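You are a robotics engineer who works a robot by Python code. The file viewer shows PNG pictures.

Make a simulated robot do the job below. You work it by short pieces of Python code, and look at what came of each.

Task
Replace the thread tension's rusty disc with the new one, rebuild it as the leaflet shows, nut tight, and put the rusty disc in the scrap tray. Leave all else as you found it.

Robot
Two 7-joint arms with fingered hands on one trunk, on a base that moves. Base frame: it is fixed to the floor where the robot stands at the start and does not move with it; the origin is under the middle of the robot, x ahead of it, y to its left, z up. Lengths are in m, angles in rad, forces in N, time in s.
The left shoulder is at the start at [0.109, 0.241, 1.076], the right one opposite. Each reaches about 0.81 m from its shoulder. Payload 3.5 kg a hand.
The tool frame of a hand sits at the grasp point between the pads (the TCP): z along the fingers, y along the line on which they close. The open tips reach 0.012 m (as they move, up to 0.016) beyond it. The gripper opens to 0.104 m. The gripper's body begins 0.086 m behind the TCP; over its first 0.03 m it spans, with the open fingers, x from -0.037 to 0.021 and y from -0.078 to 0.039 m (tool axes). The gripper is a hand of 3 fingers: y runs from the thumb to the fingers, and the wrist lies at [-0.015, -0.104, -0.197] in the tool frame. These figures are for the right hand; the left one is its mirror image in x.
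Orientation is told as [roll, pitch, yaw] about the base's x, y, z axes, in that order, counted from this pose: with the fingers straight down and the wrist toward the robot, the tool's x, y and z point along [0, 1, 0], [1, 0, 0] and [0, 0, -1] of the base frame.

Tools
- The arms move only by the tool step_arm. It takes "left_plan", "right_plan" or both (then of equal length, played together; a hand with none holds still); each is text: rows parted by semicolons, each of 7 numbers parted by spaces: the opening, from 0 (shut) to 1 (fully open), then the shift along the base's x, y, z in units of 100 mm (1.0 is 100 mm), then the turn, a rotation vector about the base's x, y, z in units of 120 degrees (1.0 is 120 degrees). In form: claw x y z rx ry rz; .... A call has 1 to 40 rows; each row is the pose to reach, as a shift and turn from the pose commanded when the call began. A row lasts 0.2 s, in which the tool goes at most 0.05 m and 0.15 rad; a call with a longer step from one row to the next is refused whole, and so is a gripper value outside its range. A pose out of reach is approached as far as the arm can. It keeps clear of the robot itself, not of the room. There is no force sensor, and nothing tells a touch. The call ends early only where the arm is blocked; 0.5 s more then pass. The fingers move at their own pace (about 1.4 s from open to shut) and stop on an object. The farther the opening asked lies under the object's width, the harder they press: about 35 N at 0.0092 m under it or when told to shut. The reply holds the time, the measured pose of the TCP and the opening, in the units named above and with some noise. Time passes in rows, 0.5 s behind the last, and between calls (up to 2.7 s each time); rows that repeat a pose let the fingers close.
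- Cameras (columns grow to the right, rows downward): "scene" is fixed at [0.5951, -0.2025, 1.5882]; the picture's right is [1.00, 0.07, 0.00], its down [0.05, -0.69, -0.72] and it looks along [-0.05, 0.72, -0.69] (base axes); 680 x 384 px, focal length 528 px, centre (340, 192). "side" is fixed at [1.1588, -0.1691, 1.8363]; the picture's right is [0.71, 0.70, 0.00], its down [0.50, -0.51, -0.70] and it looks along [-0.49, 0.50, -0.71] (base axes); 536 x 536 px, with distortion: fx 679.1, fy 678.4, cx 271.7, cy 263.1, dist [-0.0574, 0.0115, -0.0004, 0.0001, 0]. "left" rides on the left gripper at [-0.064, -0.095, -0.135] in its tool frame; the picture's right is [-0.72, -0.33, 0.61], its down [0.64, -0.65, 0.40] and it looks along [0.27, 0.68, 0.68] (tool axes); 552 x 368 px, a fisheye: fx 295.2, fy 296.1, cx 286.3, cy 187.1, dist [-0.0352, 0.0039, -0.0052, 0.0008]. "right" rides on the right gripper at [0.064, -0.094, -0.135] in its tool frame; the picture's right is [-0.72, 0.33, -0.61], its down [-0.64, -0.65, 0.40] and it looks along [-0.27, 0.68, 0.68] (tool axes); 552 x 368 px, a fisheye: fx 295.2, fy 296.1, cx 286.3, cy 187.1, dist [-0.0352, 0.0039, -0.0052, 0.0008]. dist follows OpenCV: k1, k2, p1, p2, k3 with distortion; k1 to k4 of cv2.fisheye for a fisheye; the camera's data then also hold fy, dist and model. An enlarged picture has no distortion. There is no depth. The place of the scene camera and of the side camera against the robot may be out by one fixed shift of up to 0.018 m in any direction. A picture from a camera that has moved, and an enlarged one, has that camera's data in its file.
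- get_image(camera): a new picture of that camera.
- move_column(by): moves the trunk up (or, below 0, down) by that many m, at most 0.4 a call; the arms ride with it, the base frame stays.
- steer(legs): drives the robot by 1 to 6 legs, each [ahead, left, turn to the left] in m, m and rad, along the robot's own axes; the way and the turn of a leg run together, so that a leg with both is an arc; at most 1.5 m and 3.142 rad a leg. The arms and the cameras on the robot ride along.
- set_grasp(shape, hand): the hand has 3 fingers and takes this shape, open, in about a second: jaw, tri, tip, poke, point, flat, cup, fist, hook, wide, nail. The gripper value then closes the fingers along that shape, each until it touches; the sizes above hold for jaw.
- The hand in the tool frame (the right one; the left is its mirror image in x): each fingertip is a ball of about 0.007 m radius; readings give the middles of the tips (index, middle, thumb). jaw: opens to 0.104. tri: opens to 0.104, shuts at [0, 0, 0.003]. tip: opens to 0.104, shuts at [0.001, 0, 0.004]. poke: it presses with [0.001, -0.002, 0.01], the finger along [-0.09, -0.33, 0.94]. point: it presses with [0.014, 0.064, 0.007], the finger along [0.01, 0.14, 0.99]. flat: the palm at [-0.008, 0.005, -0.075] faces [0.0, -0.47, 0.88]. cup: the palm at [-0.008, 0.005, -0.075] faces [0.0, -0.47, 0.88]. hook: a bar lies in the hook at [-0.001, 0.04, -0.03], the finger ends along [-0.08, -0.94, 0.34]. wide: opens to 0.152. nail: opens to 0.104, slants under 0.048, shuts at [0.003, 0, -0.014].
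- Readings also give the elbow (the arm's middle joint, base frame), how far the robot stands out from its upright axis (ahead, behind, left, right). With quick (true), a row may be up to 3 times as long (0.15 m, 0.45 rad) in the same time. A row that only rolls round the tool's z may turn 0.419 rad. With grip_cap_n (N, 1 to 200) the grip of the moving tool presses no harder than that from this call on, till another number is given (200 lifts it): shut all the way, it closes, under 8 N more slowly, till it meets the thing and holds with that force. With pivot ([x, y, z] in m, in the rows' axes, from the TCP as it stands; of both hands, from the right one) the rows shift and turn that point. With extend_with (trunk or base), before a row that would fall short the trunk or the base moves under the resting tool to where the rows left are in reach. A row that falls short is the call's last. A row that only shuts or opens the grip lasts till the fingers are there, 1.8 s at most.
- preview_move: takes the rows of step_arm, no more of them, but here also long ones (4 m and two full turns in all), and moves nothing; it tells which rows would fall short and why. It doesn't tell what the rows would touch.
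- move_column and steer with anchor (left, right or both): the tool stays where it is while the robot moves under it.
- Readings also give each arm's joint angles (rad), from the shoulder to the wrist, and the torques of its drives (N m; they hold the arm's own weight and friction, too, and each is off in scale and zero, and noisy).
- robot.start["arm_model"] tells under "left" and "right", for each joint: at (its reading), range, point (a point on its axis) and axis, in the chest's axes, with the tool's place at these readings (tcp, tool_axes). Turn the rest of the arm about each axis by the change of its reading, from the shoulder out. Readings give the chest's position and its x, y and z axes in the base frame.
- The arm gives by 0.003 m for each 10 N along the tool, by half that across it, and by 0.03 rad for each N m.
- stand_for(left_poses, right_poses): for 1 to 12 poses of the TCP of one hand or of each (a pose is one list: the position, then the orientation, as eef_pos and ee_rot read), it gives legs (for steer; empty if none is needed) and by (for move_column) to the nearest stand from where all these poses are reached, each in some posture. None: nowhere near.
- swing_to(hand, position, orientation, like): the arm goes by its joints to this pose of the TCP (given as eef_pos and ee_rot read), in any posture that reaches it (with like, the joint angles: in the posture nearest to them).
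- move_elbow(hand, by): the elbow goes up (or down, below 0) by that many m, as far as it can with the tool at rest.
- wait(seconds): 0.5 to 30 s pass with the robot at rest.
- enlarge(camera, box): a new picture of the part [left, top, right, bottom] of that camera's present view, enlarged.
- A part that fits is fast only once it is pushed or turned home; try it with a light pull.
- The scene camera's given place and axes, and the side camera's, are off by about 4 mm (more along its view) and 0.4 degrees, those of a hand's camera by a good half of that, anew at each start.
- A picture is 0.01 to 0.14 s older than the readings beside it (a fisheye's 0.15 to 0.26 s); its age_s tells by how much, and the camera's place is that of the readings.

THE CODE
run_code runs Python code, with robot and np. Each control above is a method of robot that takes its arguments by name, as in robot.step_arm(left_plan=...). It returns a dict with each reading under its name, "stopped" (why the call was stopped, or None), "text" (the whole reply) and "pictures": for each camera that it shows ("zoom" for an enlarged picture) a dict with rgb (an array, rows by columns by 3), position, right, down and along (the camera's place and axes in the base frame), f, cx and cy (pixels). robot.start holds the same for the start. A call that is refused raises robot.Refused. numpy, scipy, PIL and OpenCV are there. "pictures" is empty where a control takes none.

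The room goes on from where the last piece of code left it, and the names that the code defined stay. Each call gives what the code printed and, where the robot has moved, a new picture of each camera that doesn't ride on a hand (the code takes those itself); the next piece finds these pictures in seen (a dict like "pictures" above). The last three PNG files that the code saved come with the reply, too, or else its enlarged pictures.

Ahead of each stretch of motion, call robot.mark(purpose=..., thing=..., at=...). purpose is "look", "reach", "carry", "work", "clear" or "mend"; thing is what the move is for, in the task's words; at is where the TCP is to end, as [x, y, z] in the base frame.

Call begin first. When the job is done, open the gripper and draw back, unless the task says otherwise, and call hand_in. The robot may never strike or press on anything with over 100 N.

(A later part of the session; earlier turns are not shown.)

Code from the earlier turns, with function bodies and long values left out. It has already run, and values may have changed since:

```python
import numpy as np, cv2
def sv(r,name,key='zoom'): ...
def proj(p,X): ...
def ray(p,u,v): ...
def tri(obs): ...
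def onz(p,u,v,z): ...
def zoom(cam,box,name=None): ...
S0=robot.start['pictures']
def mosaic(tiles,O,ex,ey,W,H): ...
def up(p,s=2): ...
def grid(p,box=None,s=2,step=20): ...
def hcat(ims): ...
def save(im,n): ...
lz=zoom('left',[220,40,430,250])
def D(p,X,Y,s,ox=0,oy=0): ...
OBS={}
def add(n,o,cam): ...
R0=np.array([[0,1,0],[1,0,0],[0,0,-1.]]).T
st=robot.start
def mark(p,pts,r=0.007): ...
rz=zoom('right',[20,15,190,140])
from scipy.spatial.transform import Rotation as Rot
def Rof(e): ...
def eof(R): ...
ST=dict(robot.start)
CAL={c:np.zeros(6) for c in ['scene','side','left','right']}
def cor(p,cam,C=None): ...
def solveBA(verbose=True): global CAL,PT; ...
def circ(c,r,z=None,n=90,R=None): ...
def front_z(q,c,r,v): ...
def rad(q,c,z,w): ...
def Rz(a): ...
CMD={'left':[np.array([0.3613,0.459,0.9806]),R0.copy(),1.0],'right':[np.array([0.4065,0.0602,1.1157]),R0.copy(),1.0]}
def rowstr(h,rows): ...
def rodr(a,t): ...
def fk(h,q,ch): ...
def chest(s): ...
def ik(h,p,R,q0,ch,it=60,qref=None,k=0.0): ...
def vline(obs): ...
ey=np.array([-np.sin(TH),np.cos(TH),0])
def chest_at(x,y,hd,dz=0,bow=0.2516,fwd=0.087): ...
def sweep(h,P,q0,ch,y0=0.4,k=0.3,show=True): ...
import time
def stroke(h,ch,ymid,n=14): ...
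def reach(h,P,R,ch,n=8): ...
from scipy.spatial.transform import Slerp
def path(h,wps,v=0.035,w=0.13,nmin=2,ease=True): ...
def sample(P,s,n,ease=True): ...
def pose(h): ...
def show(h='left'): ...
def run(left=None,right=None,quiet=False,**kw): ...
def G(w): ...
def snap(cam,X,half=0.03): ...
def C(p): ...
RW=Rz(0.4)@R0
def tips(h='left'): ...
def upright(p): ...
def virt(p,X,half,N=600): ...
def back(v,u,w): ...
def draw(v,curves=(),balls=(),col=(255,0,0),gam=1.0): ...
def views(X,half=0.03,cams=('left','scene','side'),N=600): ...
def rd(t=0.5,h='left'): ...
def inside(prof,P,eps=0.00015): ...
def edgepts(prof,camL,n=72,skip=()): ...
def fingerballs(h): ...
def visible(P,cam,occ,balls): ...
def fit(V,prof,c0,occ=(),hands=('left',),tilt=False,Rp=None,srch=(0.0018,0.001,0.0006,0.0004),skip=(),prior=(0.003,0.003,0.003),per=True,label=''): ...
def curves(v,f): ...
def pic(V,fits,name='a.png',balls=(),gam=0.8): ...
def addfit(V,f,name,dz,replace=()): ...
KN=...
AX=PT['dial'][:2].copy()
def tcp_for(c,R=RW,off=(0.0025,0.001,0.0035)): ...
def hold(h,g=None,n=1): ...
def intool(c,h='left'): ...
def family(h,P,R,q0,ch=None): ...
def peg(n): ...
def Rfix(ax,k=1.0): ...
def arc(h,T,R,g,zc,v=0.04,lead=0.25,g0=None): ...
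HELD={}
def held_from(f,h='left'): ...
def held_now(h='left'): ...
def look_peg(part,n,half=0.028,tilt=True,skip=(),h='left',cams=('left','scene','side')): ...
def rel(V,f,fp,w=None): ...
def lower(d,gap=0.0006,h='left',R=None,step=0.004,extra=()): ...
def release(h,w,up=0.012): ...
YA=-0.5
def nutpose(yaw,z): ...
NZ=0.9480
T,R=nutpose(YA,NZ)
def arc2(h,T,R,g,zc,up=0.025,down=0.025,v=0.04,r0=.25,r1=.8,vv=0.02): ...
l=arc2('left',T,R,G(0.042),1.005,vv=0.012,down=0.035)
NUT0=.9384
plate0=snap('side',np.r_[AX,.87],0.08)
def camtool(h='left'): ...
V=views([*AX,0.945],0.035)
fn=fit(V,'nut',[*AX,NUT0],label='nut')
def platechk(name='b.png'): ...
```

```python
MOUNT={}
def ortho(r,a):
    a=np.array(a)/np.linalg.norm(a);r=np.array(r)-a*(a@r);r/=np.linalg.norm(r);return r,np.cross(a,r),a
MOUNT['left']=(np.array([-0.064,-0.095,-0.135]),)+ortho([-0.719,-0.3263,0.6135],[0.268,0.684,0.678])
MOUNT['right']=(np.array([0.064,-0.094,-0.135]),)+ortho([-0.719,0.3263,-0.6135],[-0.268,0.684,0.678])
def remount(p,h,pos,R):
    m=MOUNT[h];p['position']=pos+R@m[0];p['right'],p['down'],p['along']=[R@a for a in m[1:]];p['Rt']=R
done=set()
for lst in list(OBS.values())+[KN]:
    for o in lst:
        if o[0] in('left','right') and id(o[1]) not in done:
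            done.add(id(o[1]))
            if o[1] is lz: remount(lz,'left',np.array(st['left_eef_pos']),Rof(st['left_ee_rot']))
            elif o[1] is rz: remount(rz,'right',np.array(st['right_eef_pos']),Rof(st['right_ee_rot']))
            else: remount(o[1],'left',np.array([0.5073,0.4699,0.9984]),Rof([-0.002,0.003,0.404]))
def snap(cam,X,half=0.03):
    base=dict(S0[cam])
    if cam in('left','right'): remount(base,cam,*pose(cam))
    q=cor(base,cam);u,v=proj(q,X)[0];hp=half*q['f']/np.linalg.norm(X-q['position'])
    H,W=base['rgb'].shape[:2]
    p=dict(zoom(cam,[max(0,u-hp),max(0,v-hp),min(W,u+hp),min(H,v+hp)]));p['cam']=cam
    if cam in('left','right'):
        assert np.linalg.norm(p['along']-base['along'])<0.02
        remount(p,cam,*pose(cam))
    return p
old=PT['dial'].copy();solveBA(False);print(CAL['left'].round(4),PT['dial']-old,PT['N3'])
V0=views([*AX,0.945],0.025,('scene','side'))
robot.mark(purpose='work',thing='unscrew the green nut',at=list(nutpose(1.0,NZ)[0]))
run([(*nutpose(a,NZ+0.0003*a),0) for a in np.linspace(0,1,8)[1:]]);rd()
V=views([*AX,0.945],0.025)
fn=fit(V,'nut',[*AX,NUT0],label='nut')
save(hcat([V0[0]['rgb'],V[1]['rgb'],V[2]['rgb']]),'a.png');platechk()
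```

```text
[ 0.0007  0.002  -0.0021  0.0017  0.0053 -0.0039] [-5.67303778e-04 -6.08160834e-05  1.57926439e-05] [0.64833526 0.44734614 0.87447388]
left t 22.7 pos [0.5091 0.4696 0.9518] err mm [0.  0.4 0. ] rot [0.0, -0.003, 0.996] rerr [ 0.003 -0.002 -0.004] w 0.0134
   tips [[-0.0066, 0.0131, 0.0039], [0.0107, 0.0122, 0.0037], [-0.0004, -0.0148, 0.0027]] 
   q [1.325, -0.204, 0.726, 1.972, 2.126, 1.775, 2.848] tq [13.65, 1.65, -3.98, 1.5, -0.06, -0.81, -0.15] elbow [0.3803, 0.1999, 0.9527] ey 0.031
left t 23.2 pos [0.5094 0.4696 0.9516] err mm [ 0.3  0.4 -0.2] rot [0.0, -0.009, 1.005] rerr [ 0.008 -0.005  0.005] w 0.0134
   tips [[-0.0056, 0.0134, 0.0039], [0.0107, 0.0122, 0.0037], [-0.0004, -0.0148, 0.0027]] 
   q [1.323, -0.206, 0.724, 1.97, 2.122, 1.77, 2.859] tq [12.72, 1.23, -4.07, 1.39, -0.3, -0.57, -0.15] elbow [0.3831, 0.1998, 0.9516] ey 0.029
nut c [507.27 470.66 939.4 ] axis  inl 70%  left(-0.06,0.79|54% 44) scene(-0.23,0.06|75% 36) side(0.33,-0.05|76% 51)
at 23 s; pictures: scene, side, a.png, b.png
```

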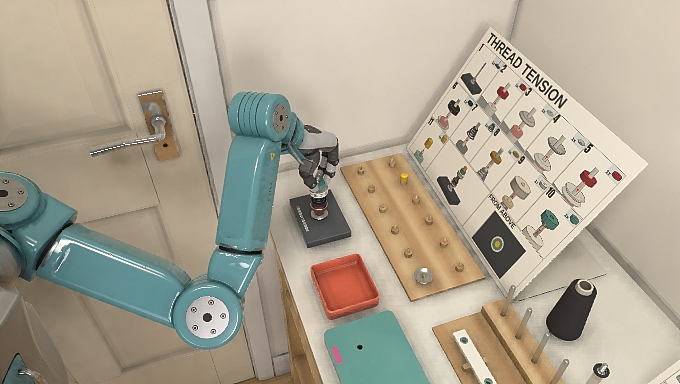

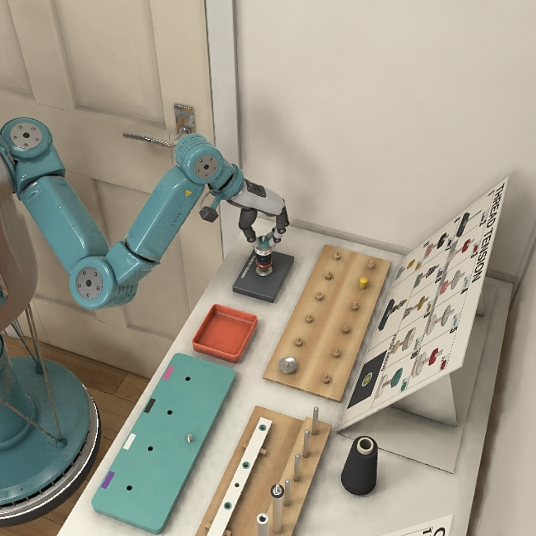

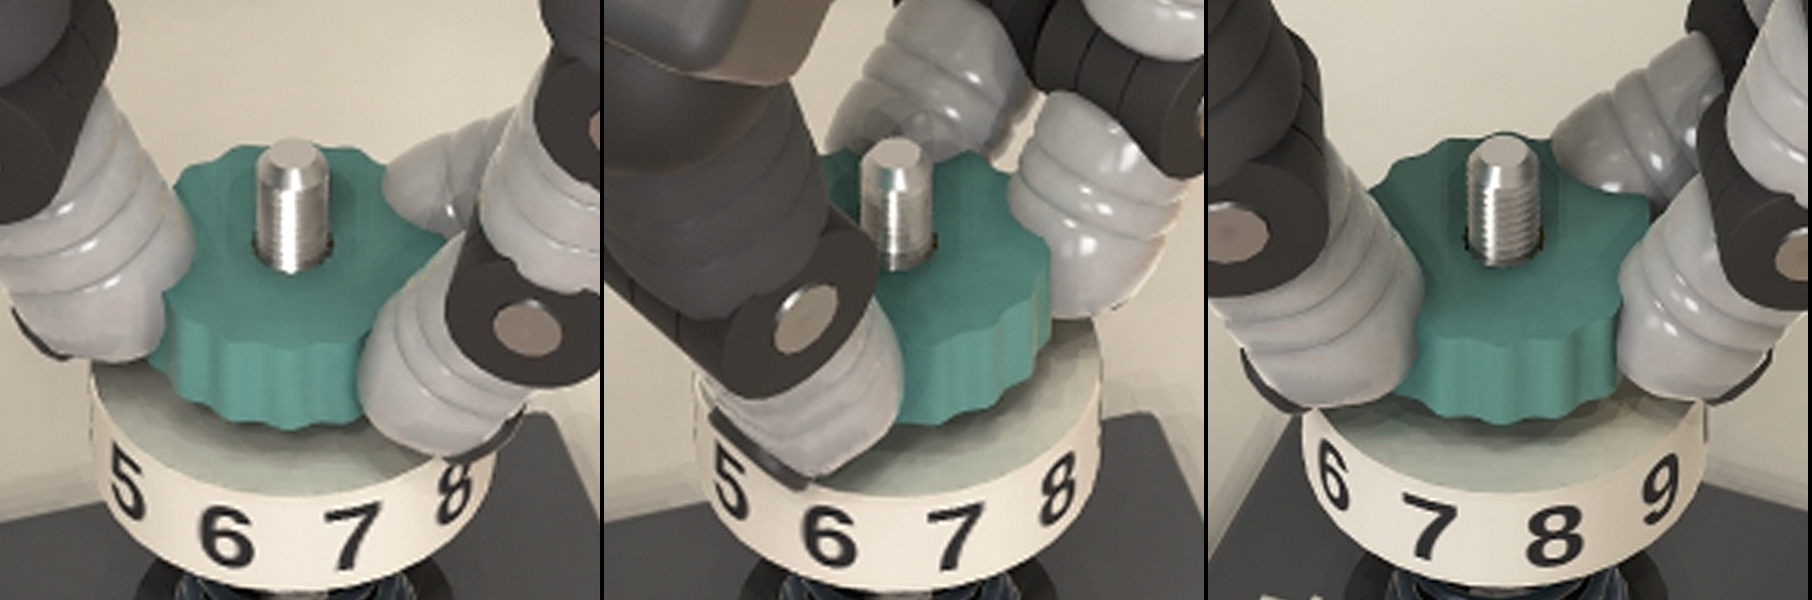

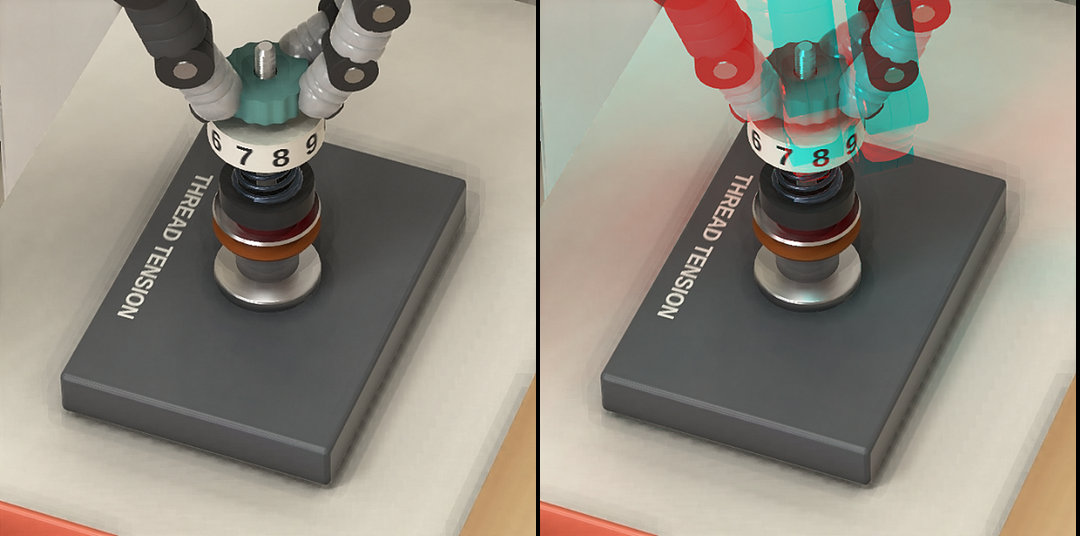

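```python
YA,YB=-0.5,1.15
TURN=1.5
def turn_rows(y0,y1,z0,z1,g,step=0.147):
    n=int(np.ceil(abs(y1-y0)/step));return [(*nutpose(y0+(y1-y0)*t,z0+(z1-z0)*t),g) for t in np.arange(1,n+1)/n]
def cur_yaw(): return eof(CMD['left'][1])[2]
def back_rows(y1,z,g):
    """wind the open hand back; pure rolls first, the last row also re-centres"""
    p,R,_=CMD['left'];y0=cur_yaw();s=np.sign(y1-y0);ye=y1-s*0.12;n=int(np.ceil(abs(ye-y0)/0.32))
    return [(p,Rz(y0+(ye-y0)*t)@R0,g) for t in np.arange(1,n+1)/n]+[(*nutpose(y1,z),g)]
GO=G(0.039)
def stroke(z0,z1,ya,yb,cap=10):
    rows=hold('left',GO)+back_rows(ya,z0,GO)+[(*nutpose(ya,z0),0.0)]+turn_rows(ya,yb,z0,z1,0.0)
    r=run(rows,quiet=True,grip_cap_n=cap);p,R=pose('left')
    print('t',ST['clock'],'err',np.round((p-CMD['left'][0])*1000,1),'yaw',ST['left_ee_rot'][2],'w',ST['left_width'],[t[1:] for t in ST['left_fingertips']],'elb',ST['left_elbow']);return r
robot.mark(purpose='work',thing='unscrew the green nut',at=list(nutpose(YB,NZ)[0]))
t0=time.time()
z=NZ-0.0003
for i in range(3):
    r=stroke(z,z+0.0004,YA,YB);z+=0.0004;TURN+=YB-YA
    if r['stopped']:break
print('wall',time.time()-t0)
rd()
def nutlook(zguess,half=0.028):
    V=views([*AX,zguess+0.008],half)
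    fn=fit(V[1:],'nut',[*AX,zguess],label='nut',prior=(.0004,.0004,.003));pic(V,[fn]);return V,fn
V,fn=nutlook(NUT0+0.0015);print(TURN/2/np.pi)
```

```text
t 30.1 err [-0.6 -0.2  0.4] yaw 1.153 w 0.0186 [[0.0154, 0.004], [0.0157, 0.0033], [-0.0167, 0.0029]] elb [0.3824, 0.184, 0.9618]
t 37.0 err [-0.4  0.3 -0.1] yaw 1.153 w 0.0182 [[0.0154, 0.004], [0.0147, 0.0036], [-0.0178, 0.0033]] elb [0.3844, 0.1867, 0.9602]
t 43.8 err [-0.3 -1.2  0.3] yaw 1.153 w 0.0194 [[0.0147, 0.0042], [0.0161, 0.0036], [-0.0184, 0.003]] elb [0.3844, 0.1867, 0.9602]
wall 21.94846200942993
left t 44.4 pos [0.5091 0.4684 0.9527] err mm [-0.3 -1.1  0.3] rot [-0.006, -0.003, 1.153] rerr [ 0.    -0.007  0.003] w 0.0194
   tips [[-0.0062, 0.0147, 0.0042], [0.0111, 0.0161, 0.0036], [0.0013, -0.0184, 0.003]] 
   q [1.356, -0.25, 0.744, 1.93, 1.991, 1.705, 2.991] tq [14.23, 2.35, -4.89, 1.6, 0.2, -1.53, -0.04] elbow [0.3844, 0.1867, 0.9602] ey 0.017
nut c [506.87 471.26 939.56] axis  inl 76%  scene(-0.03,0.05|79% 43) side(-0.00,-0.02|82% 70)
1.0265493829427248
at 44 s; pictures: scene, side, a.png
```

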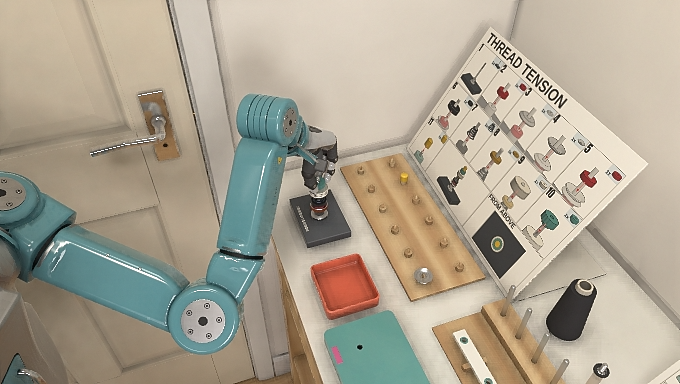

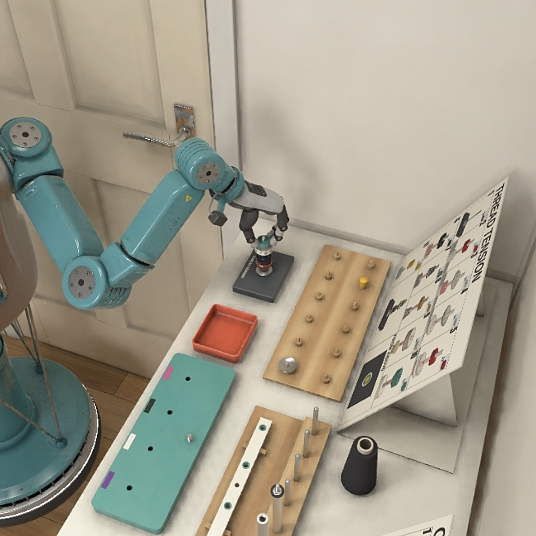

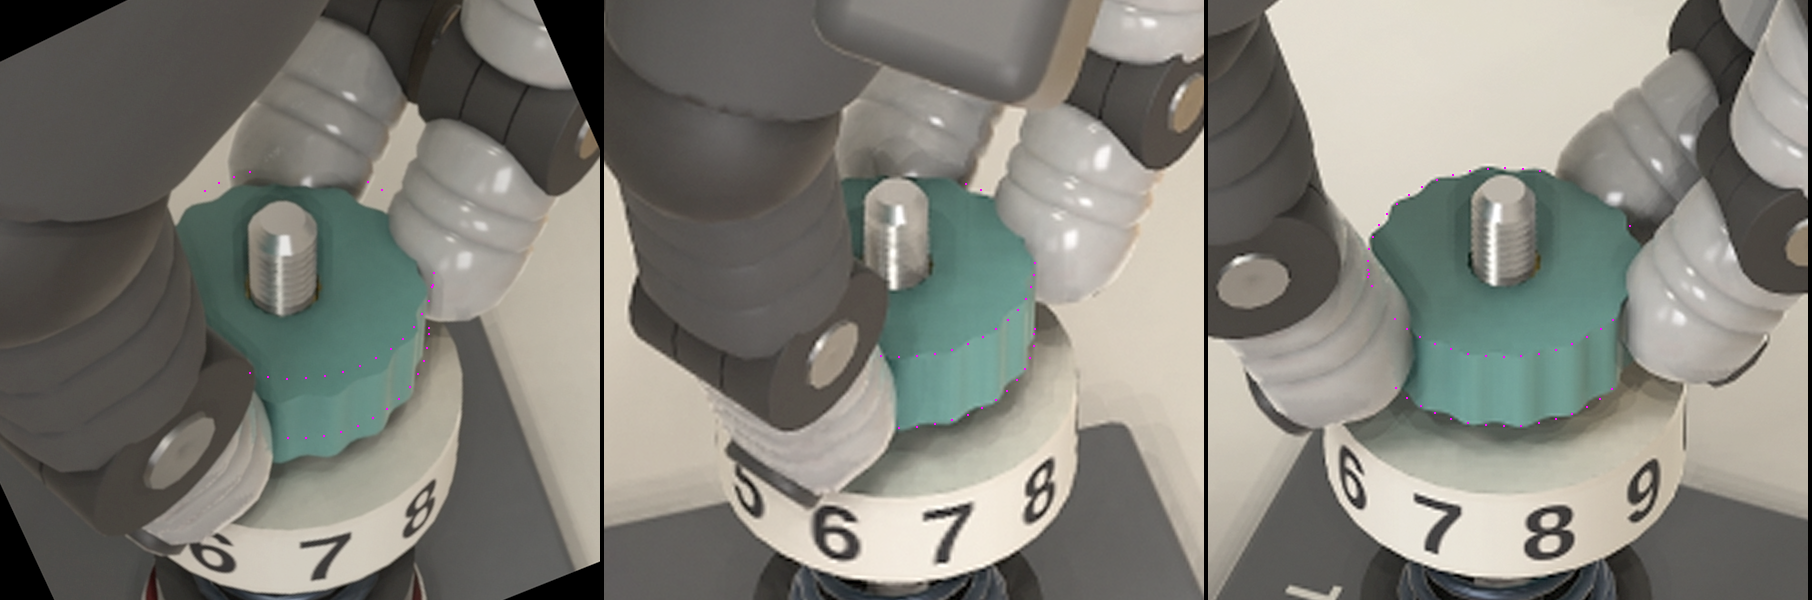

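```python
import io,contextlib
def nutz(zg):
    V=views([*AX,zg+0.008],0.028,('scene','side'));best=None
    with contextlib.redirect_stdout(io.StringIO()):
        f=fit(V,'nut',[*AX,zg],prior=(.0003,.0003,.003),per=False,srch=(.002,.001,.0005))
    return f['c'][2],V,f
zn=0.9396;GO=G(0.037)
for i in range(8):
    z=zn+0.0085
    r=stroke(z,z+0.0015,YA,YB);TURN+=YB-YA
    if r['stopped']:break
    z2,V,f=nutz(zn+0.0006);print('   turns %.2f nut z %.2f'%(TURN/2/np.pi,z2*1000),np.round(f['c'][:2]*1000,2));dz=z2-zn;zn=z2
    if dz>0.0008:break
pic(V,[f]);platechk()
```

```text
t 51.0 err [-0.8 -1.1 -0.7] yaw 1.149 w 0.0207 [[0.014, 0.0034], [0.0161, 0.0036], [-0.0181, 0.0028]] elb [0.3844, 0.1867, 0.9602]
   turns 1.29 nut z 939.75 [506.89 471.35]
t 57.5 err [-0.5 -1.5 -0.8] yaw 1.149 w 0.0185 [[0.0151, 0.0034], [0.0161, 0.0036], [-0.0182, 0.0025]] elb [0.3844, 0.1867, 0.9602]
   turns 1.55 nut z 940.05 [506.91 471.36]
t 63.9 err [-1.   1.1 -0.1] yaw 1.151 w 0.0172 [[0.0139, 0.0045], [0.0146, 0.0039], [-0.0181, 0.0023]] elb [0.3844, 0.1892, 0.9663]
   turns 1.81 nut z 940.30 [506.91 471.29]
t 70.6 err [-1.3  1.6 -0.7] yaw 1.145 w 0.0166 [[0.0148, 0.0037], [0.0148, 0.0038], [-0.0194, 0.0033]] elb [0.3844, 0.1892, 0.9663]
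   turns 2.08 nut z 940.62 [506.94 471.21]
t 77.6 err [-1.5  0.7 -0.3] yaw 1.152 w 0.0189 [[0.0163, 0.0033], [0.016, 0.0046], [-0.0177, 0.0039]] elb [0.3829, 0.1869, 0.9603]
   turns 2.34 nut z 940.94 [506.94 471.14]
t 84.2 err [ 0.3  0.3 -1. ] yaw 1.148 w 0.0188 [[0.0155, 0.0039], [0.016, 0.0046], [-0.0177, 0.0039]] elb [0.3854, 0.1864, 0.9601]
   turns 2.60 nut z 941.14 [506.93 471.21]
t 90.5 err [-1.  -0.  -0.1] yaw 1.148 w 0.0176 [[0.0167, 0.004], [0.016, 0.0046], [-0.0177, 0.0039]] elb [0.3847, 0.1841, 0.9627]
   turns 2.86 nut z 941.37 [506.93 471.26]
t 97.2 err [-1.5  0.1 -0.5] yaw 1.148 w 0.0166 [[0.0167, 0.004], [0.016, 0.0046], [-0.0166, 0.0028]] elb [0.3822, 0.1877, 0.9626]
   turns 3.13 nut z 941.60 [506.91 471.22]
at 97 s; pictures: scene, side, a.png, b.png
```

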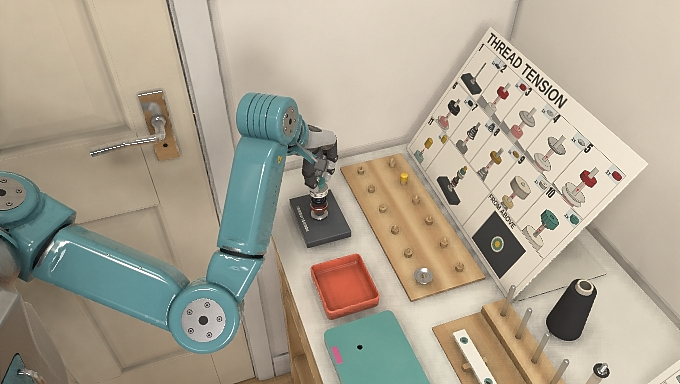

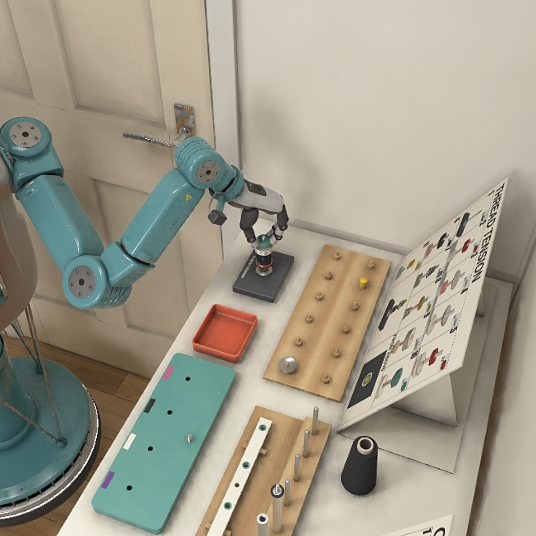

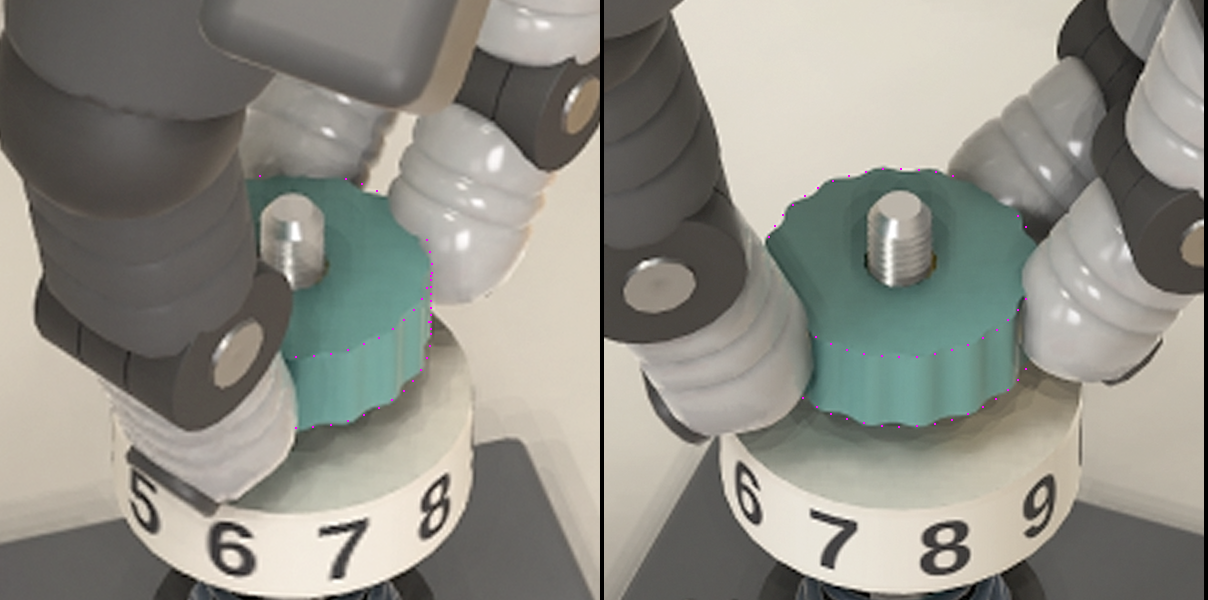

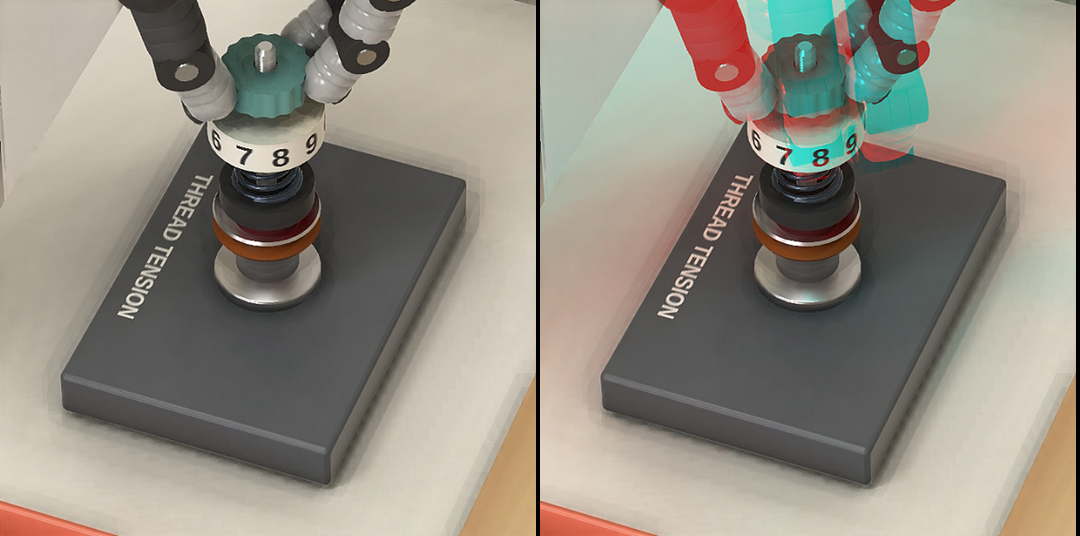

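```python
THUMB=np.array([-0.0002,-0.0588,0.0024])
def thumbpose(a,rad,z,R=RW): return np.array([AX[0]+rad*np.cos(a),AX[1]+rad*np.sin(a),z])-R@THUMB
AX=np.array([0.5069,0.47125])
A0=0.4+np.pi
T=thumbpose(A0,0.027,zn+0.008)
robot.mark(purpose='reach',thing='thumb to the rim of the green nut',at=list(T))
p0,Rs,_=CMD['left'];rows=hold('left',GO)
for i in range(1,9):
    t=i/8;g=min(1,GO+(1-GO)*i/6);s=np.clip((i-1.5)/6.5,0,1)
    rows.append((p0+(T-p0)*s,Rz(YB+(0.4-YB)*min(1,i/6))@R0,g))
run(rows);rd()
V=views([*AX,zn+0.015],0.04)
fn=fit(V[1:],'nut',[*AX,zn],label='nut');pic(V,[fn],balls=tips());print((tips()[2]-np.r_[AX,zn])*1000)
```

```text
left t 100.5 pos [0.5368 0.4833 0.9543] err mm [ 0.7 -0.5  2.3] rot [0.001, 0.0, 0.401] rerr [0.001 0.    0.001] w 0.0982
   tips [[-0.0057, 0.0566, 0.0033], [0.0125, 0.0584, 0.0039], [0.0002, -0.0588, 0.0013]] 
   q [1.368, -0.017, 0.812, 1.84, 2.555, 1.944, 2.407] tq [12.8, 1.62, -3.91, 1.47, 0.52, -0.59, -0.03] elbow [0.3912, 0.257, 0.9586] ey 0.078
left t 101.0 pos [0.5367 0.4833 0.9542] err mm [ 0.6 -0.5  2.2] rot [0.0, 0.0, 0.402] rerr [0.    0.    0.002] w 0.0982
   tips [[-0.0057, 0.0566, 0.0033], [0.0125, 0.0584, 0.0039], [0.0002, -0.0588, 0.0013]] 
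   q [1.367, -0.017, 0.812, 1.841, 2.555, 1.944, 2.409] tq [13.07, 1.37, -3.96, 1.52, 0.43, -0.55, -0.04] elbow [0.3888, 0.2571, 0.9567] ey 0.080
nut c [506.68 471.38 941.37] axis  inl 87%  scene(0.04,0.07|88% 129) side(-0.01,-0.03|95% 128)
[-24.3907345  -10.77201337  11.30004579]
at 101 s; pictures: scene, side, a.png
```

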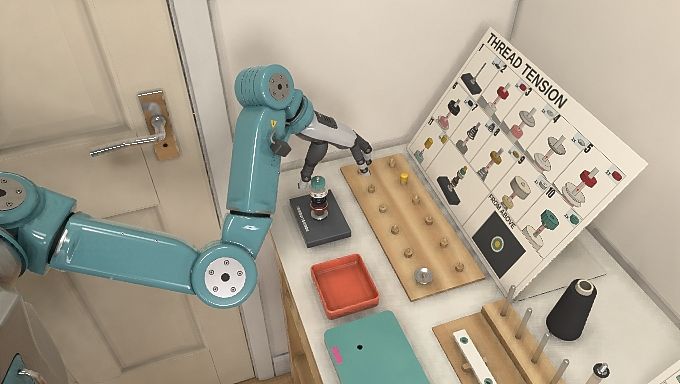

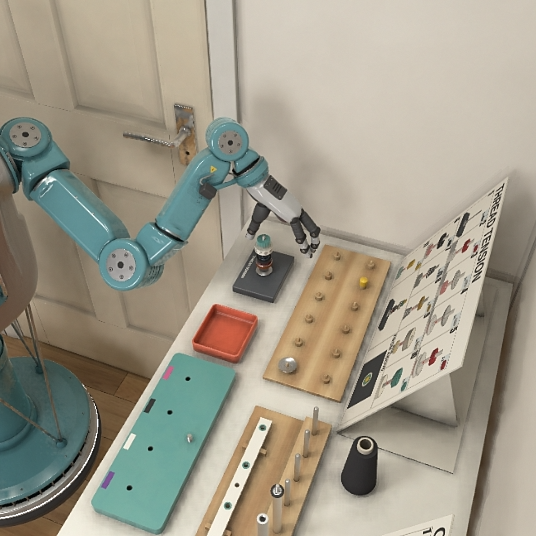

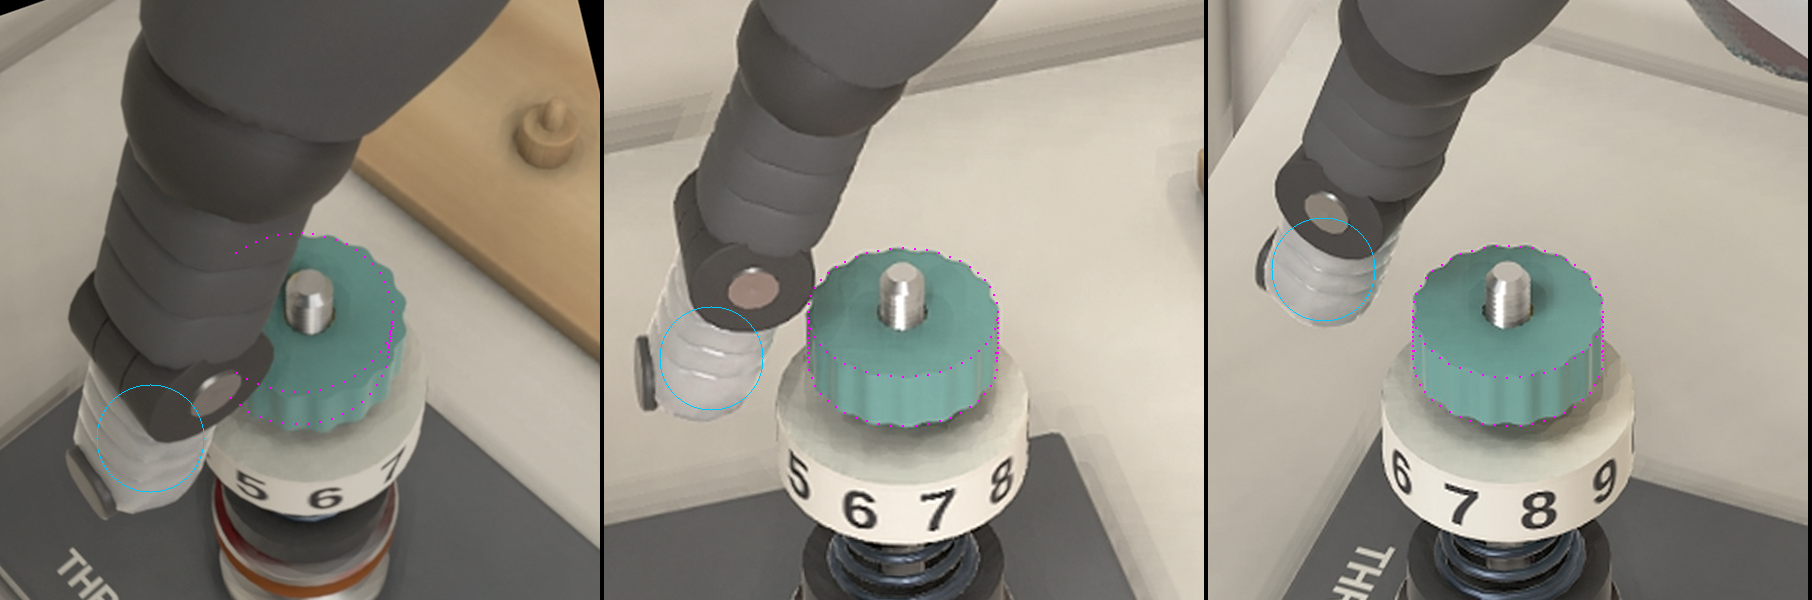

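```python
ORB=dict(a=A0)
def orbit(revs,rad,z0,z1,sign=1,per=18,lead=False,out=None):
    n=int(round(revs*per));rows=[];a=ORB['a']
    if lead: rows.append((thumbpose(a,rad+0.0025,z0),RW,1.0))
    for i in range(1,n+1):
        rows.append((thumbpose(a+sign*2*np.pi*i/per,rad if not(out and i==n) else out,z0+(z1-z0)*i/n),RW,1.0))
    ORB['a']=a+sign*2*np.pi*n/per
    r=run(rows,quiet=True);p,R=pose('left');t=tips()[2]
    print('t',ST['clock'],'err',np.round((p-CMD['left'][0])*1000,1),'thumb r %.1f z %.1f'%(1e3*np.linalg.norm(t[:2]-AX),t[2]*1e3),ST['left_fingertips'][2],'elb',ST['left_elbow']);return r
robot.mark(purpose='work',thing='twirl the green nut up the stud with the thumb',at=list(thumbpose(A0,0.0205,zn+0.008)))
orbit(1,0.0205,zn+0.0065,zn+0.008,lead=True)
z2,V,f=nutz(zn+0.0012);print(zn,z2,f['c']);pic(V,[f],balls=tips());platechk();zn=z2
```

```text
t 105.1 err [-0.9  0.6  2.2] thumb r 23.0 z 953.3 [-0.0002, -0.0607, 0.0009] elb [0.3913, 0.2509, 0.9672]
0.941599954209219 0.9413828104442792 [0.50675416 0.47134797 0.94138281]
at 106 s; pictures: scene, side, a.png, b.png
```

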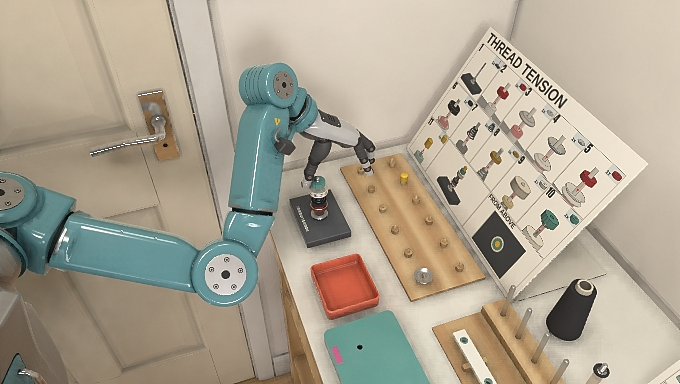

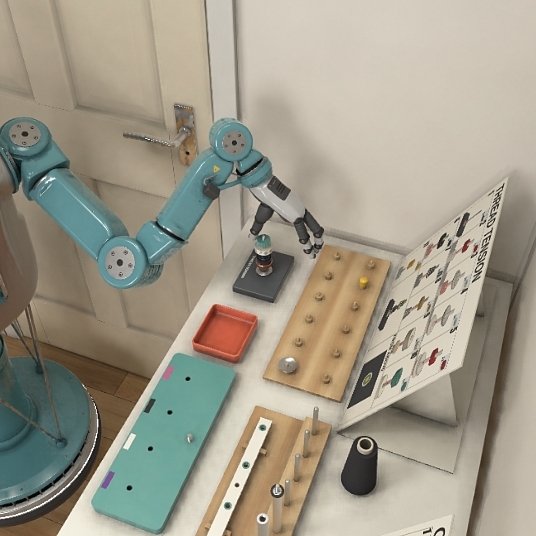

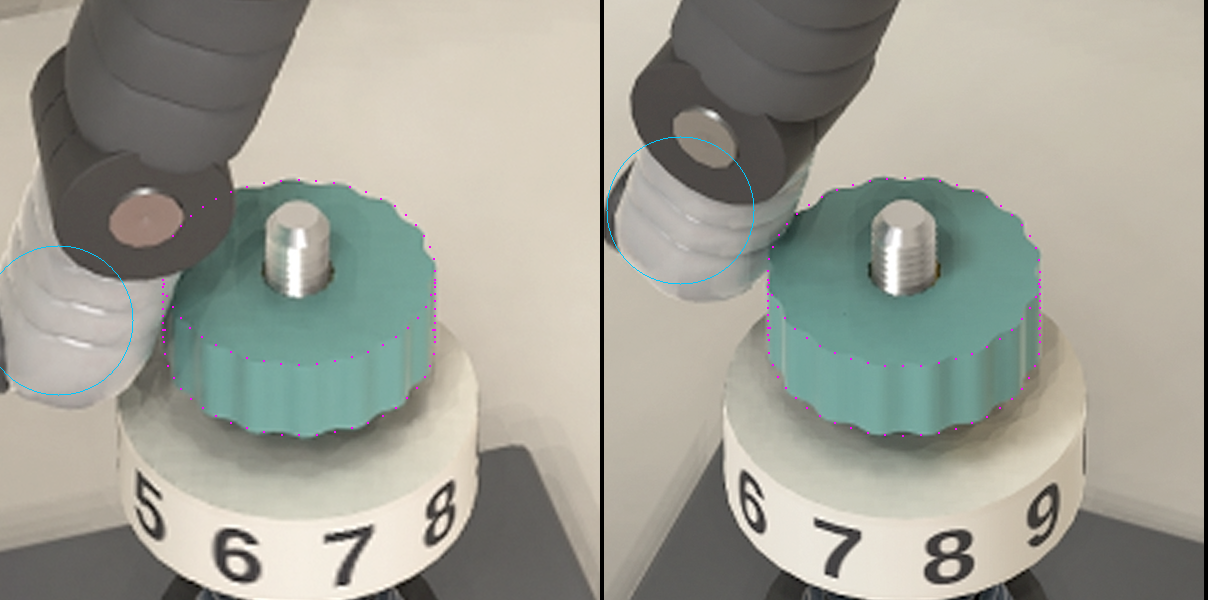

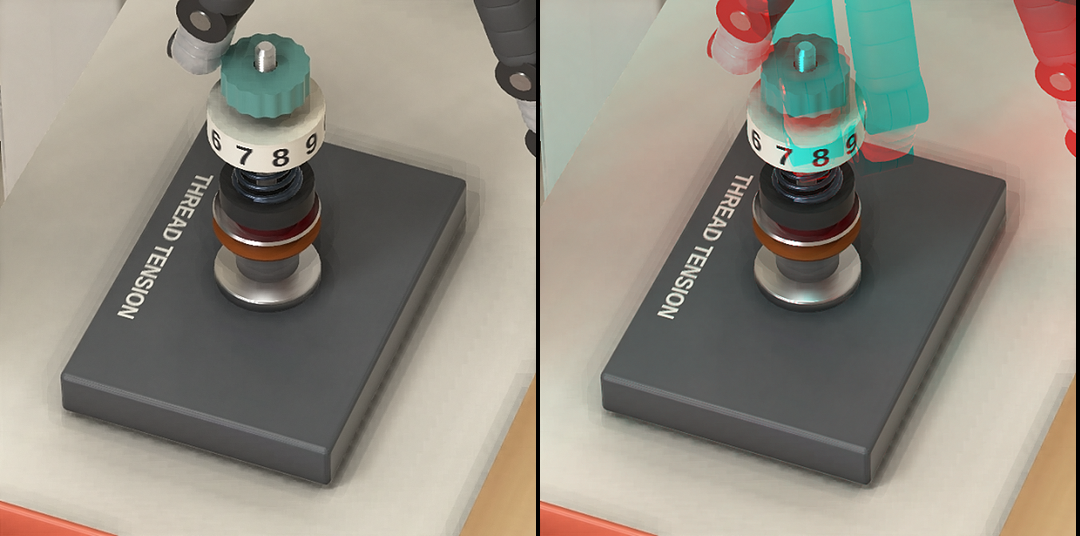

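```python
T,R=nutpose(0.4,zn+0.0075)
robot.mark(purpose='reach',thing='green nut',at=list(T))
p0=CMD['left'][0]
rows=[(p0+(T-p0)*s,RW,g) for s,g in[(.25,1),(.55,.88),(.85,.72),(1,.56),(1,.42)]]+[(T,RW,0.0)]
run(rows,quiet=True,grip_cap_n=10)
robot.mark(purpose='work',thing='light pull on the green nut',at=list(T+[0,0,.005]))
run([(T+[0,0,z],RW,0.0) for z in(.0015,.003,.005)]);rd()
V,fn=nutlook(zn+0.002)
```

```text
left t 111.2 pos [0.5058 0.4681 0.9545] err mm [-1.3 -0.5 -2.9] rot [-0.003, 0.002, 0.4] rerr [-0.004  0.001  0.   ] w 0.0184
   tips [[-0.0059, 0.0174, 0.0042], [0.0107, 0.0152, 0.004], [0.0004, -0.0176, 0.0026]] 
   q [1.372, -0.079, 0.836, 1.983, 2.482, 2.007, 2.311] tq [15.11, 1.58, -5.83, 1.91, 0.8, -0.37, 0.02] elbow [0.389, 0.2399, 0.9614] ey 0.064
left t 111.7 pos [0.506  0.4682 0.9548] err mm [-1.1 -0.4 -2.6] rot [-0.003, 0.001, 0.4] rerr [-0.003 -0.     0.   ] w 0.0185
   tips [[-0.0059, 0.0174, 0.0042], [0.0107, 0.0152, 0.004], [0.0004, -0.0176, 0.0026]] 
   q [1.372, -0.079, 0.836, 1.984, 2.48, 2.005, 2.311] tq [15.6, 1.39, -6.25, 2.1, 1.06, -0.61, 0.05] elbow [0.389, 0.2399, 0.9614] ey 0.064
nut c [506.64 471.38 941.29] axis  inl 80%  scene(0.06,0.07|95% 66) side(-0.02,-0.06|80% 71)
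at 112 s; pictures: scene, side, a.png
```

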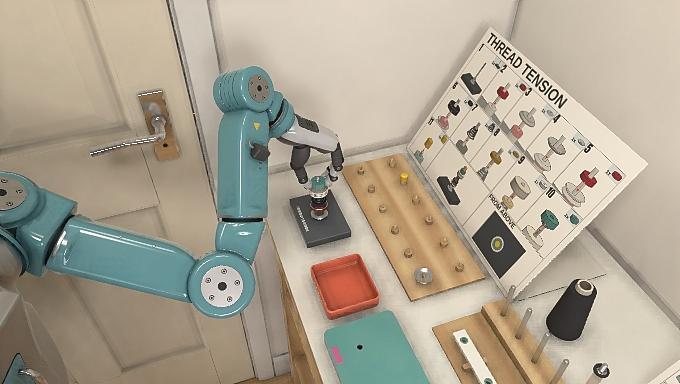

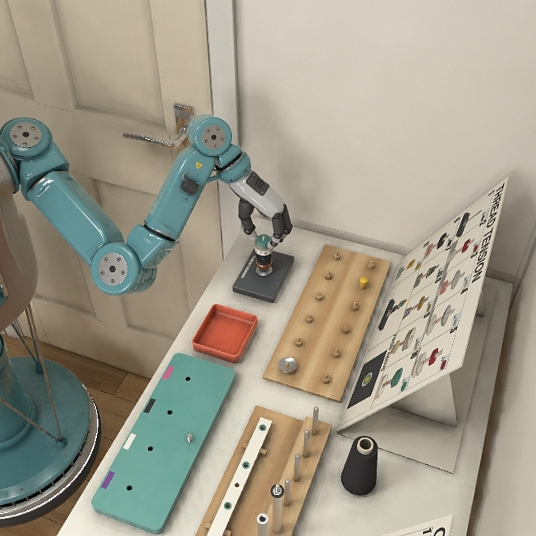

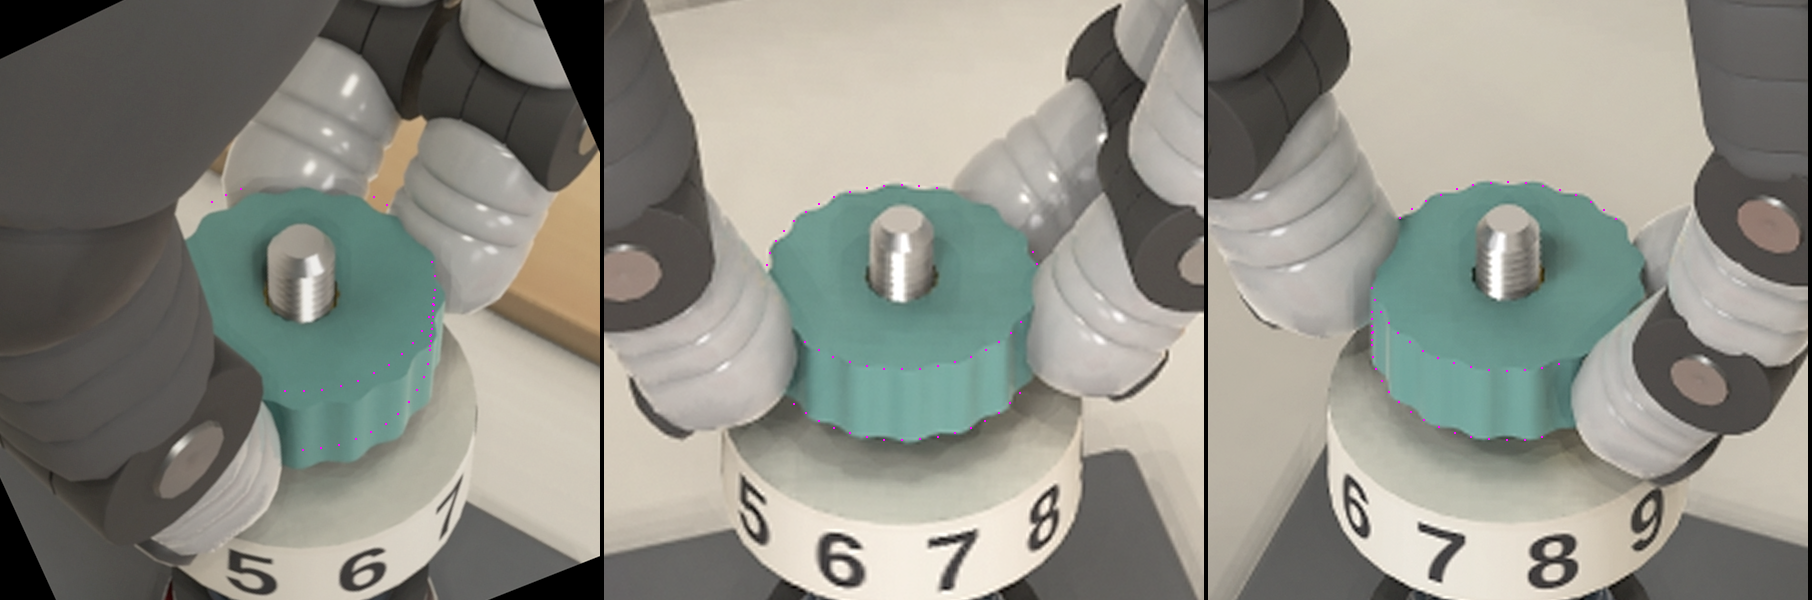

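```python
zn=0.9415
robot.mark(purpose='work',thing='unscrew the green nut',at=list(nutpose(YB,zn+0.0105)[0]))
run(turn_rows(0.4,YB,zn+0.0105,zn+0.0105,0.0),quiet=True);TURN+=YB-0.4
z2,V,f=nutz(zn+0.0004);print('   turns %.2f nut z %.2f'%(TURN/2/np.pi,z2*1000));dz=z2-zn;zn=z2
for i in range(9):
    if dz>0.0007:break
    z=zn+0.008
    r=stroke(z,z+0.0025,YA,YB);TURN+=YB-YA
    if r['stopped']:break
    z2,V,f=nutz(zn+0.0008);print('   turns %.2f nut z %.2f'%(TURN/2/np.pi,z2*1000),np.round(f['c'][:2]*1000,2),ST['left_joint torques'][:3]);dz=z2-zn;zn=z2
pic(V,[f])
```

```text
turns 3.25 nut z 941.63
t 120.1 err [-0.6 -1.3 -2. ] yaw 1.152 w 0.019 [[0.0155, 0.0034], [0.0164, 0.0037], [-0.0168, 0.0033]] elb [0.3839, 0.1847, 0.9637]
   turns 3.51 nut z 941.90 [506.86 471.28] [13.86, 2.91, -5.13]
t 126.8 err [-0.8 -1.6 -2.8] yaw 1.149 w 0.0201 [[0.0155, 0.0034], [0.0162, 0.0036], [-0.0166, 0.0032]] elb [0.3851, 0.1861, 0.962]
   turns 3.77 nut z 942.10 [506.88 471.41] [15.15, 3.03, -5.44]
t 133.1 err [ 0.1 -0.5 -1.2] yaw 1.15 w 0.0193 [[0.0151, 0.0041], [0.0153, 0.0024], [-0.0183, 0.0025]] elb [0.3823, 0.187, 0.9604]
   turns 4.03 nut z 942.25 [506.77 471.41] [15.16, 1.85, -5.33]
t 139.7 err [ 0.5 -0.3  1. ] yaw 1.15 w 0.0173 [[0.0151, 0.0041], [0.0159, 0.004], [-0.0167, 0.0031]] elb [0.3859, 0.1846, 0.9619]
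   turns 4.30 nut z 943.95 [506.45 471.86] [12.6, 2.52, -4.24]
at 140 s; pictures: scene, side, a.png
```

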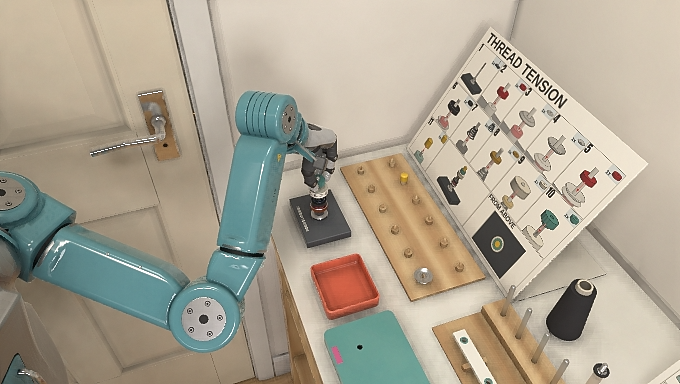

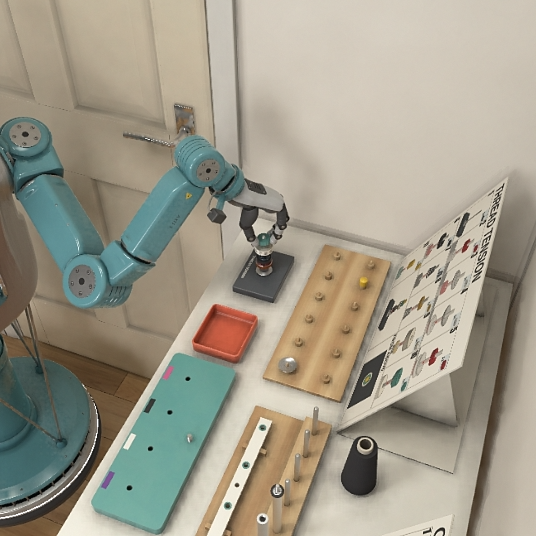

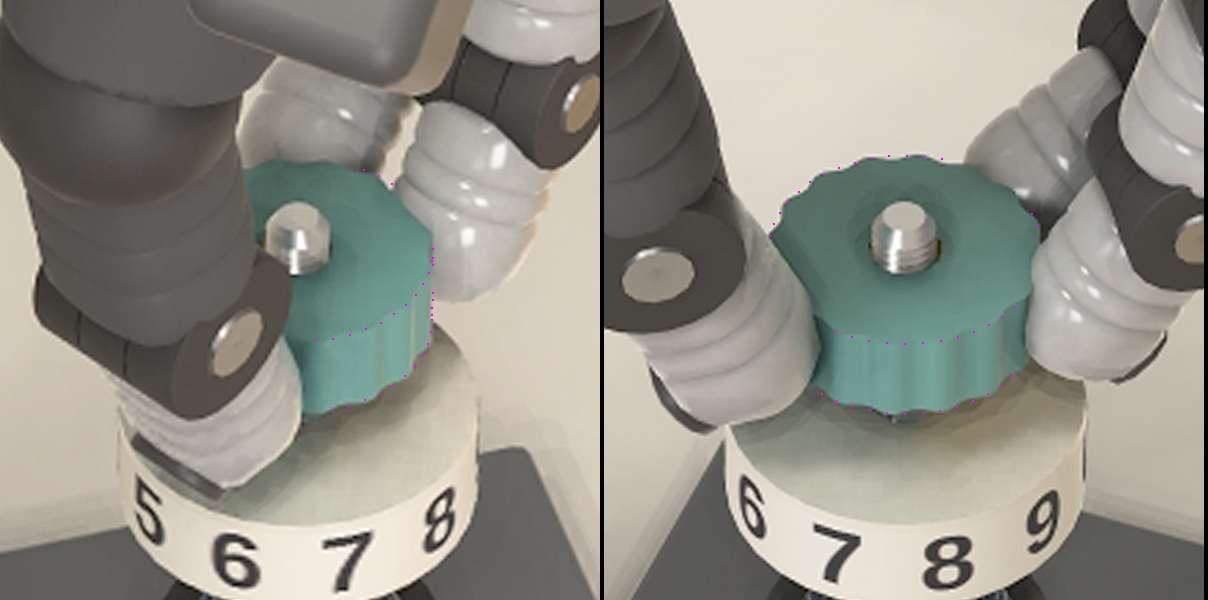

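```python
held_from(f)
def lift_rows(dz,h='left',first=0.003,mx=0.011):
    p,R,g=CMD[h];z=[];s=first;c=0
    while c<dz-1e-6: c=min(dz,c+s);z.append(c);s=min(mx,s*1.45)
    return [(p+[0,0,a],R,g) for a in z]
l=lift_rows(0.026);robot.mark(purpose='carry',thing='green nut off the stud',at=list(l[-1][0]))
run(l,quiet=True)
c,Rr=held_now();V=views(c,0.035);f=fit(V,'nut',c,tilt=True,label='nut');held_from(f);pic(V,[f],'b.png')
assert f['c'][2]>0.964
def to_peg(n,zc=0.985,hov=0.0115,k=0.8,up=0.0):
    Rp=Rfix(RW@HELD['left'][1],k)@RW;T=peg(n)+[0,0,hov]-Rp@HELD['left'][0]
    return arc2('left',T,Rp,CMD['left'][2],max(zc,CMD['left'][0][2]),up=up,vv=0.016),T
l,T=to_peg('F2');robot.mark(purpose='carry',thing='green nut to a peg of the parts board',at=list(T-[0,0,.011]))
run(l);rd()
V,f,fp,d=look_peg('nut','F2');d=rel(V,f,fp)
```

```text
in tool [ 3.78  1.19 13.25] [ 0.     0.003 -1.   ]
nut c [505.69 468.59 970.79] axis [0.025 0.014 1.   ] inl 78%  left(0.15,0.08|81% 64) scene(-0.06,-1.60|87% 54) side(2.13,-1.33|86% 65)
  in tool [ 2.83 -0.86 10.9 ] [-0.019  0.025 -1.   ]
left t 143.4 pos [0.6902 0.5277 0.8901] err mm [-0.5  0.9  1. ] rot [-0.016, -0.02, 0.404] rerr [-0.001 -0.     0.004] w 0.0185
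   tips [[-0.0065, 0.016, 0.004], [0.011, 0.0174, 0.0036], [0.0002, -0.0168, 0.0031]] 
   q [1.531, 0.15, 0.922, 0.96, 2.56, 1.325, 2.677] tq [15.77, 1.12, -3.24, 2.39, 0.4, -0.7, -0.04] elbow [0.3966, 0.3081, 1.0073] ey 0.123
left t 143.9 pos [0.6914 0.5281 0.8899] err mm [0.7 1.3 0.8] rot [-0.016, -0.02, 0.404] rerr [-0.001 -0.     0.004] w 0.0185
   tips [[-0.0065, 0.016, 0.004], [0.011, 0.0174, 0.0036], [0.0002, -0.0168, 0.0031]] 
   q [1.529, 0.15, 0.922, 0.958, 2.559, 1.323, 2.679] tq [16.44, 1.65, -3.37, 2.69, 0.44, -0.59, -0.02] elbow [0.3946, 0.3065, 1.0072] ey 0.122
part c [690.2  530.58 878.63] axis [-0.016 -0.006  1.   ] inl 65%  left(0.10,0.15|83% 71) scene(-1.53,0.48|86% 84) side(0.48,-0.10|74% 86)
peg c [689.21 528.64 867.08] axis  inl 81%  left(1.96,-0.21|95% 47) scene(-0.02,-0.01|79% 102) side(0.02,-0.03|87% 83)
  in tool [ 2.93 -0.36 11.22] [-0.015  0.003 -1.   ]
  part-peg mm [ 0.99  1.94 11.55]
  rel mm [0.   4.12 9.05] res [-0.15  0.13  0.26 -0.07 -0.07 -0.04]
at 144 s; pictures: scene, side, b.png, a.png
```

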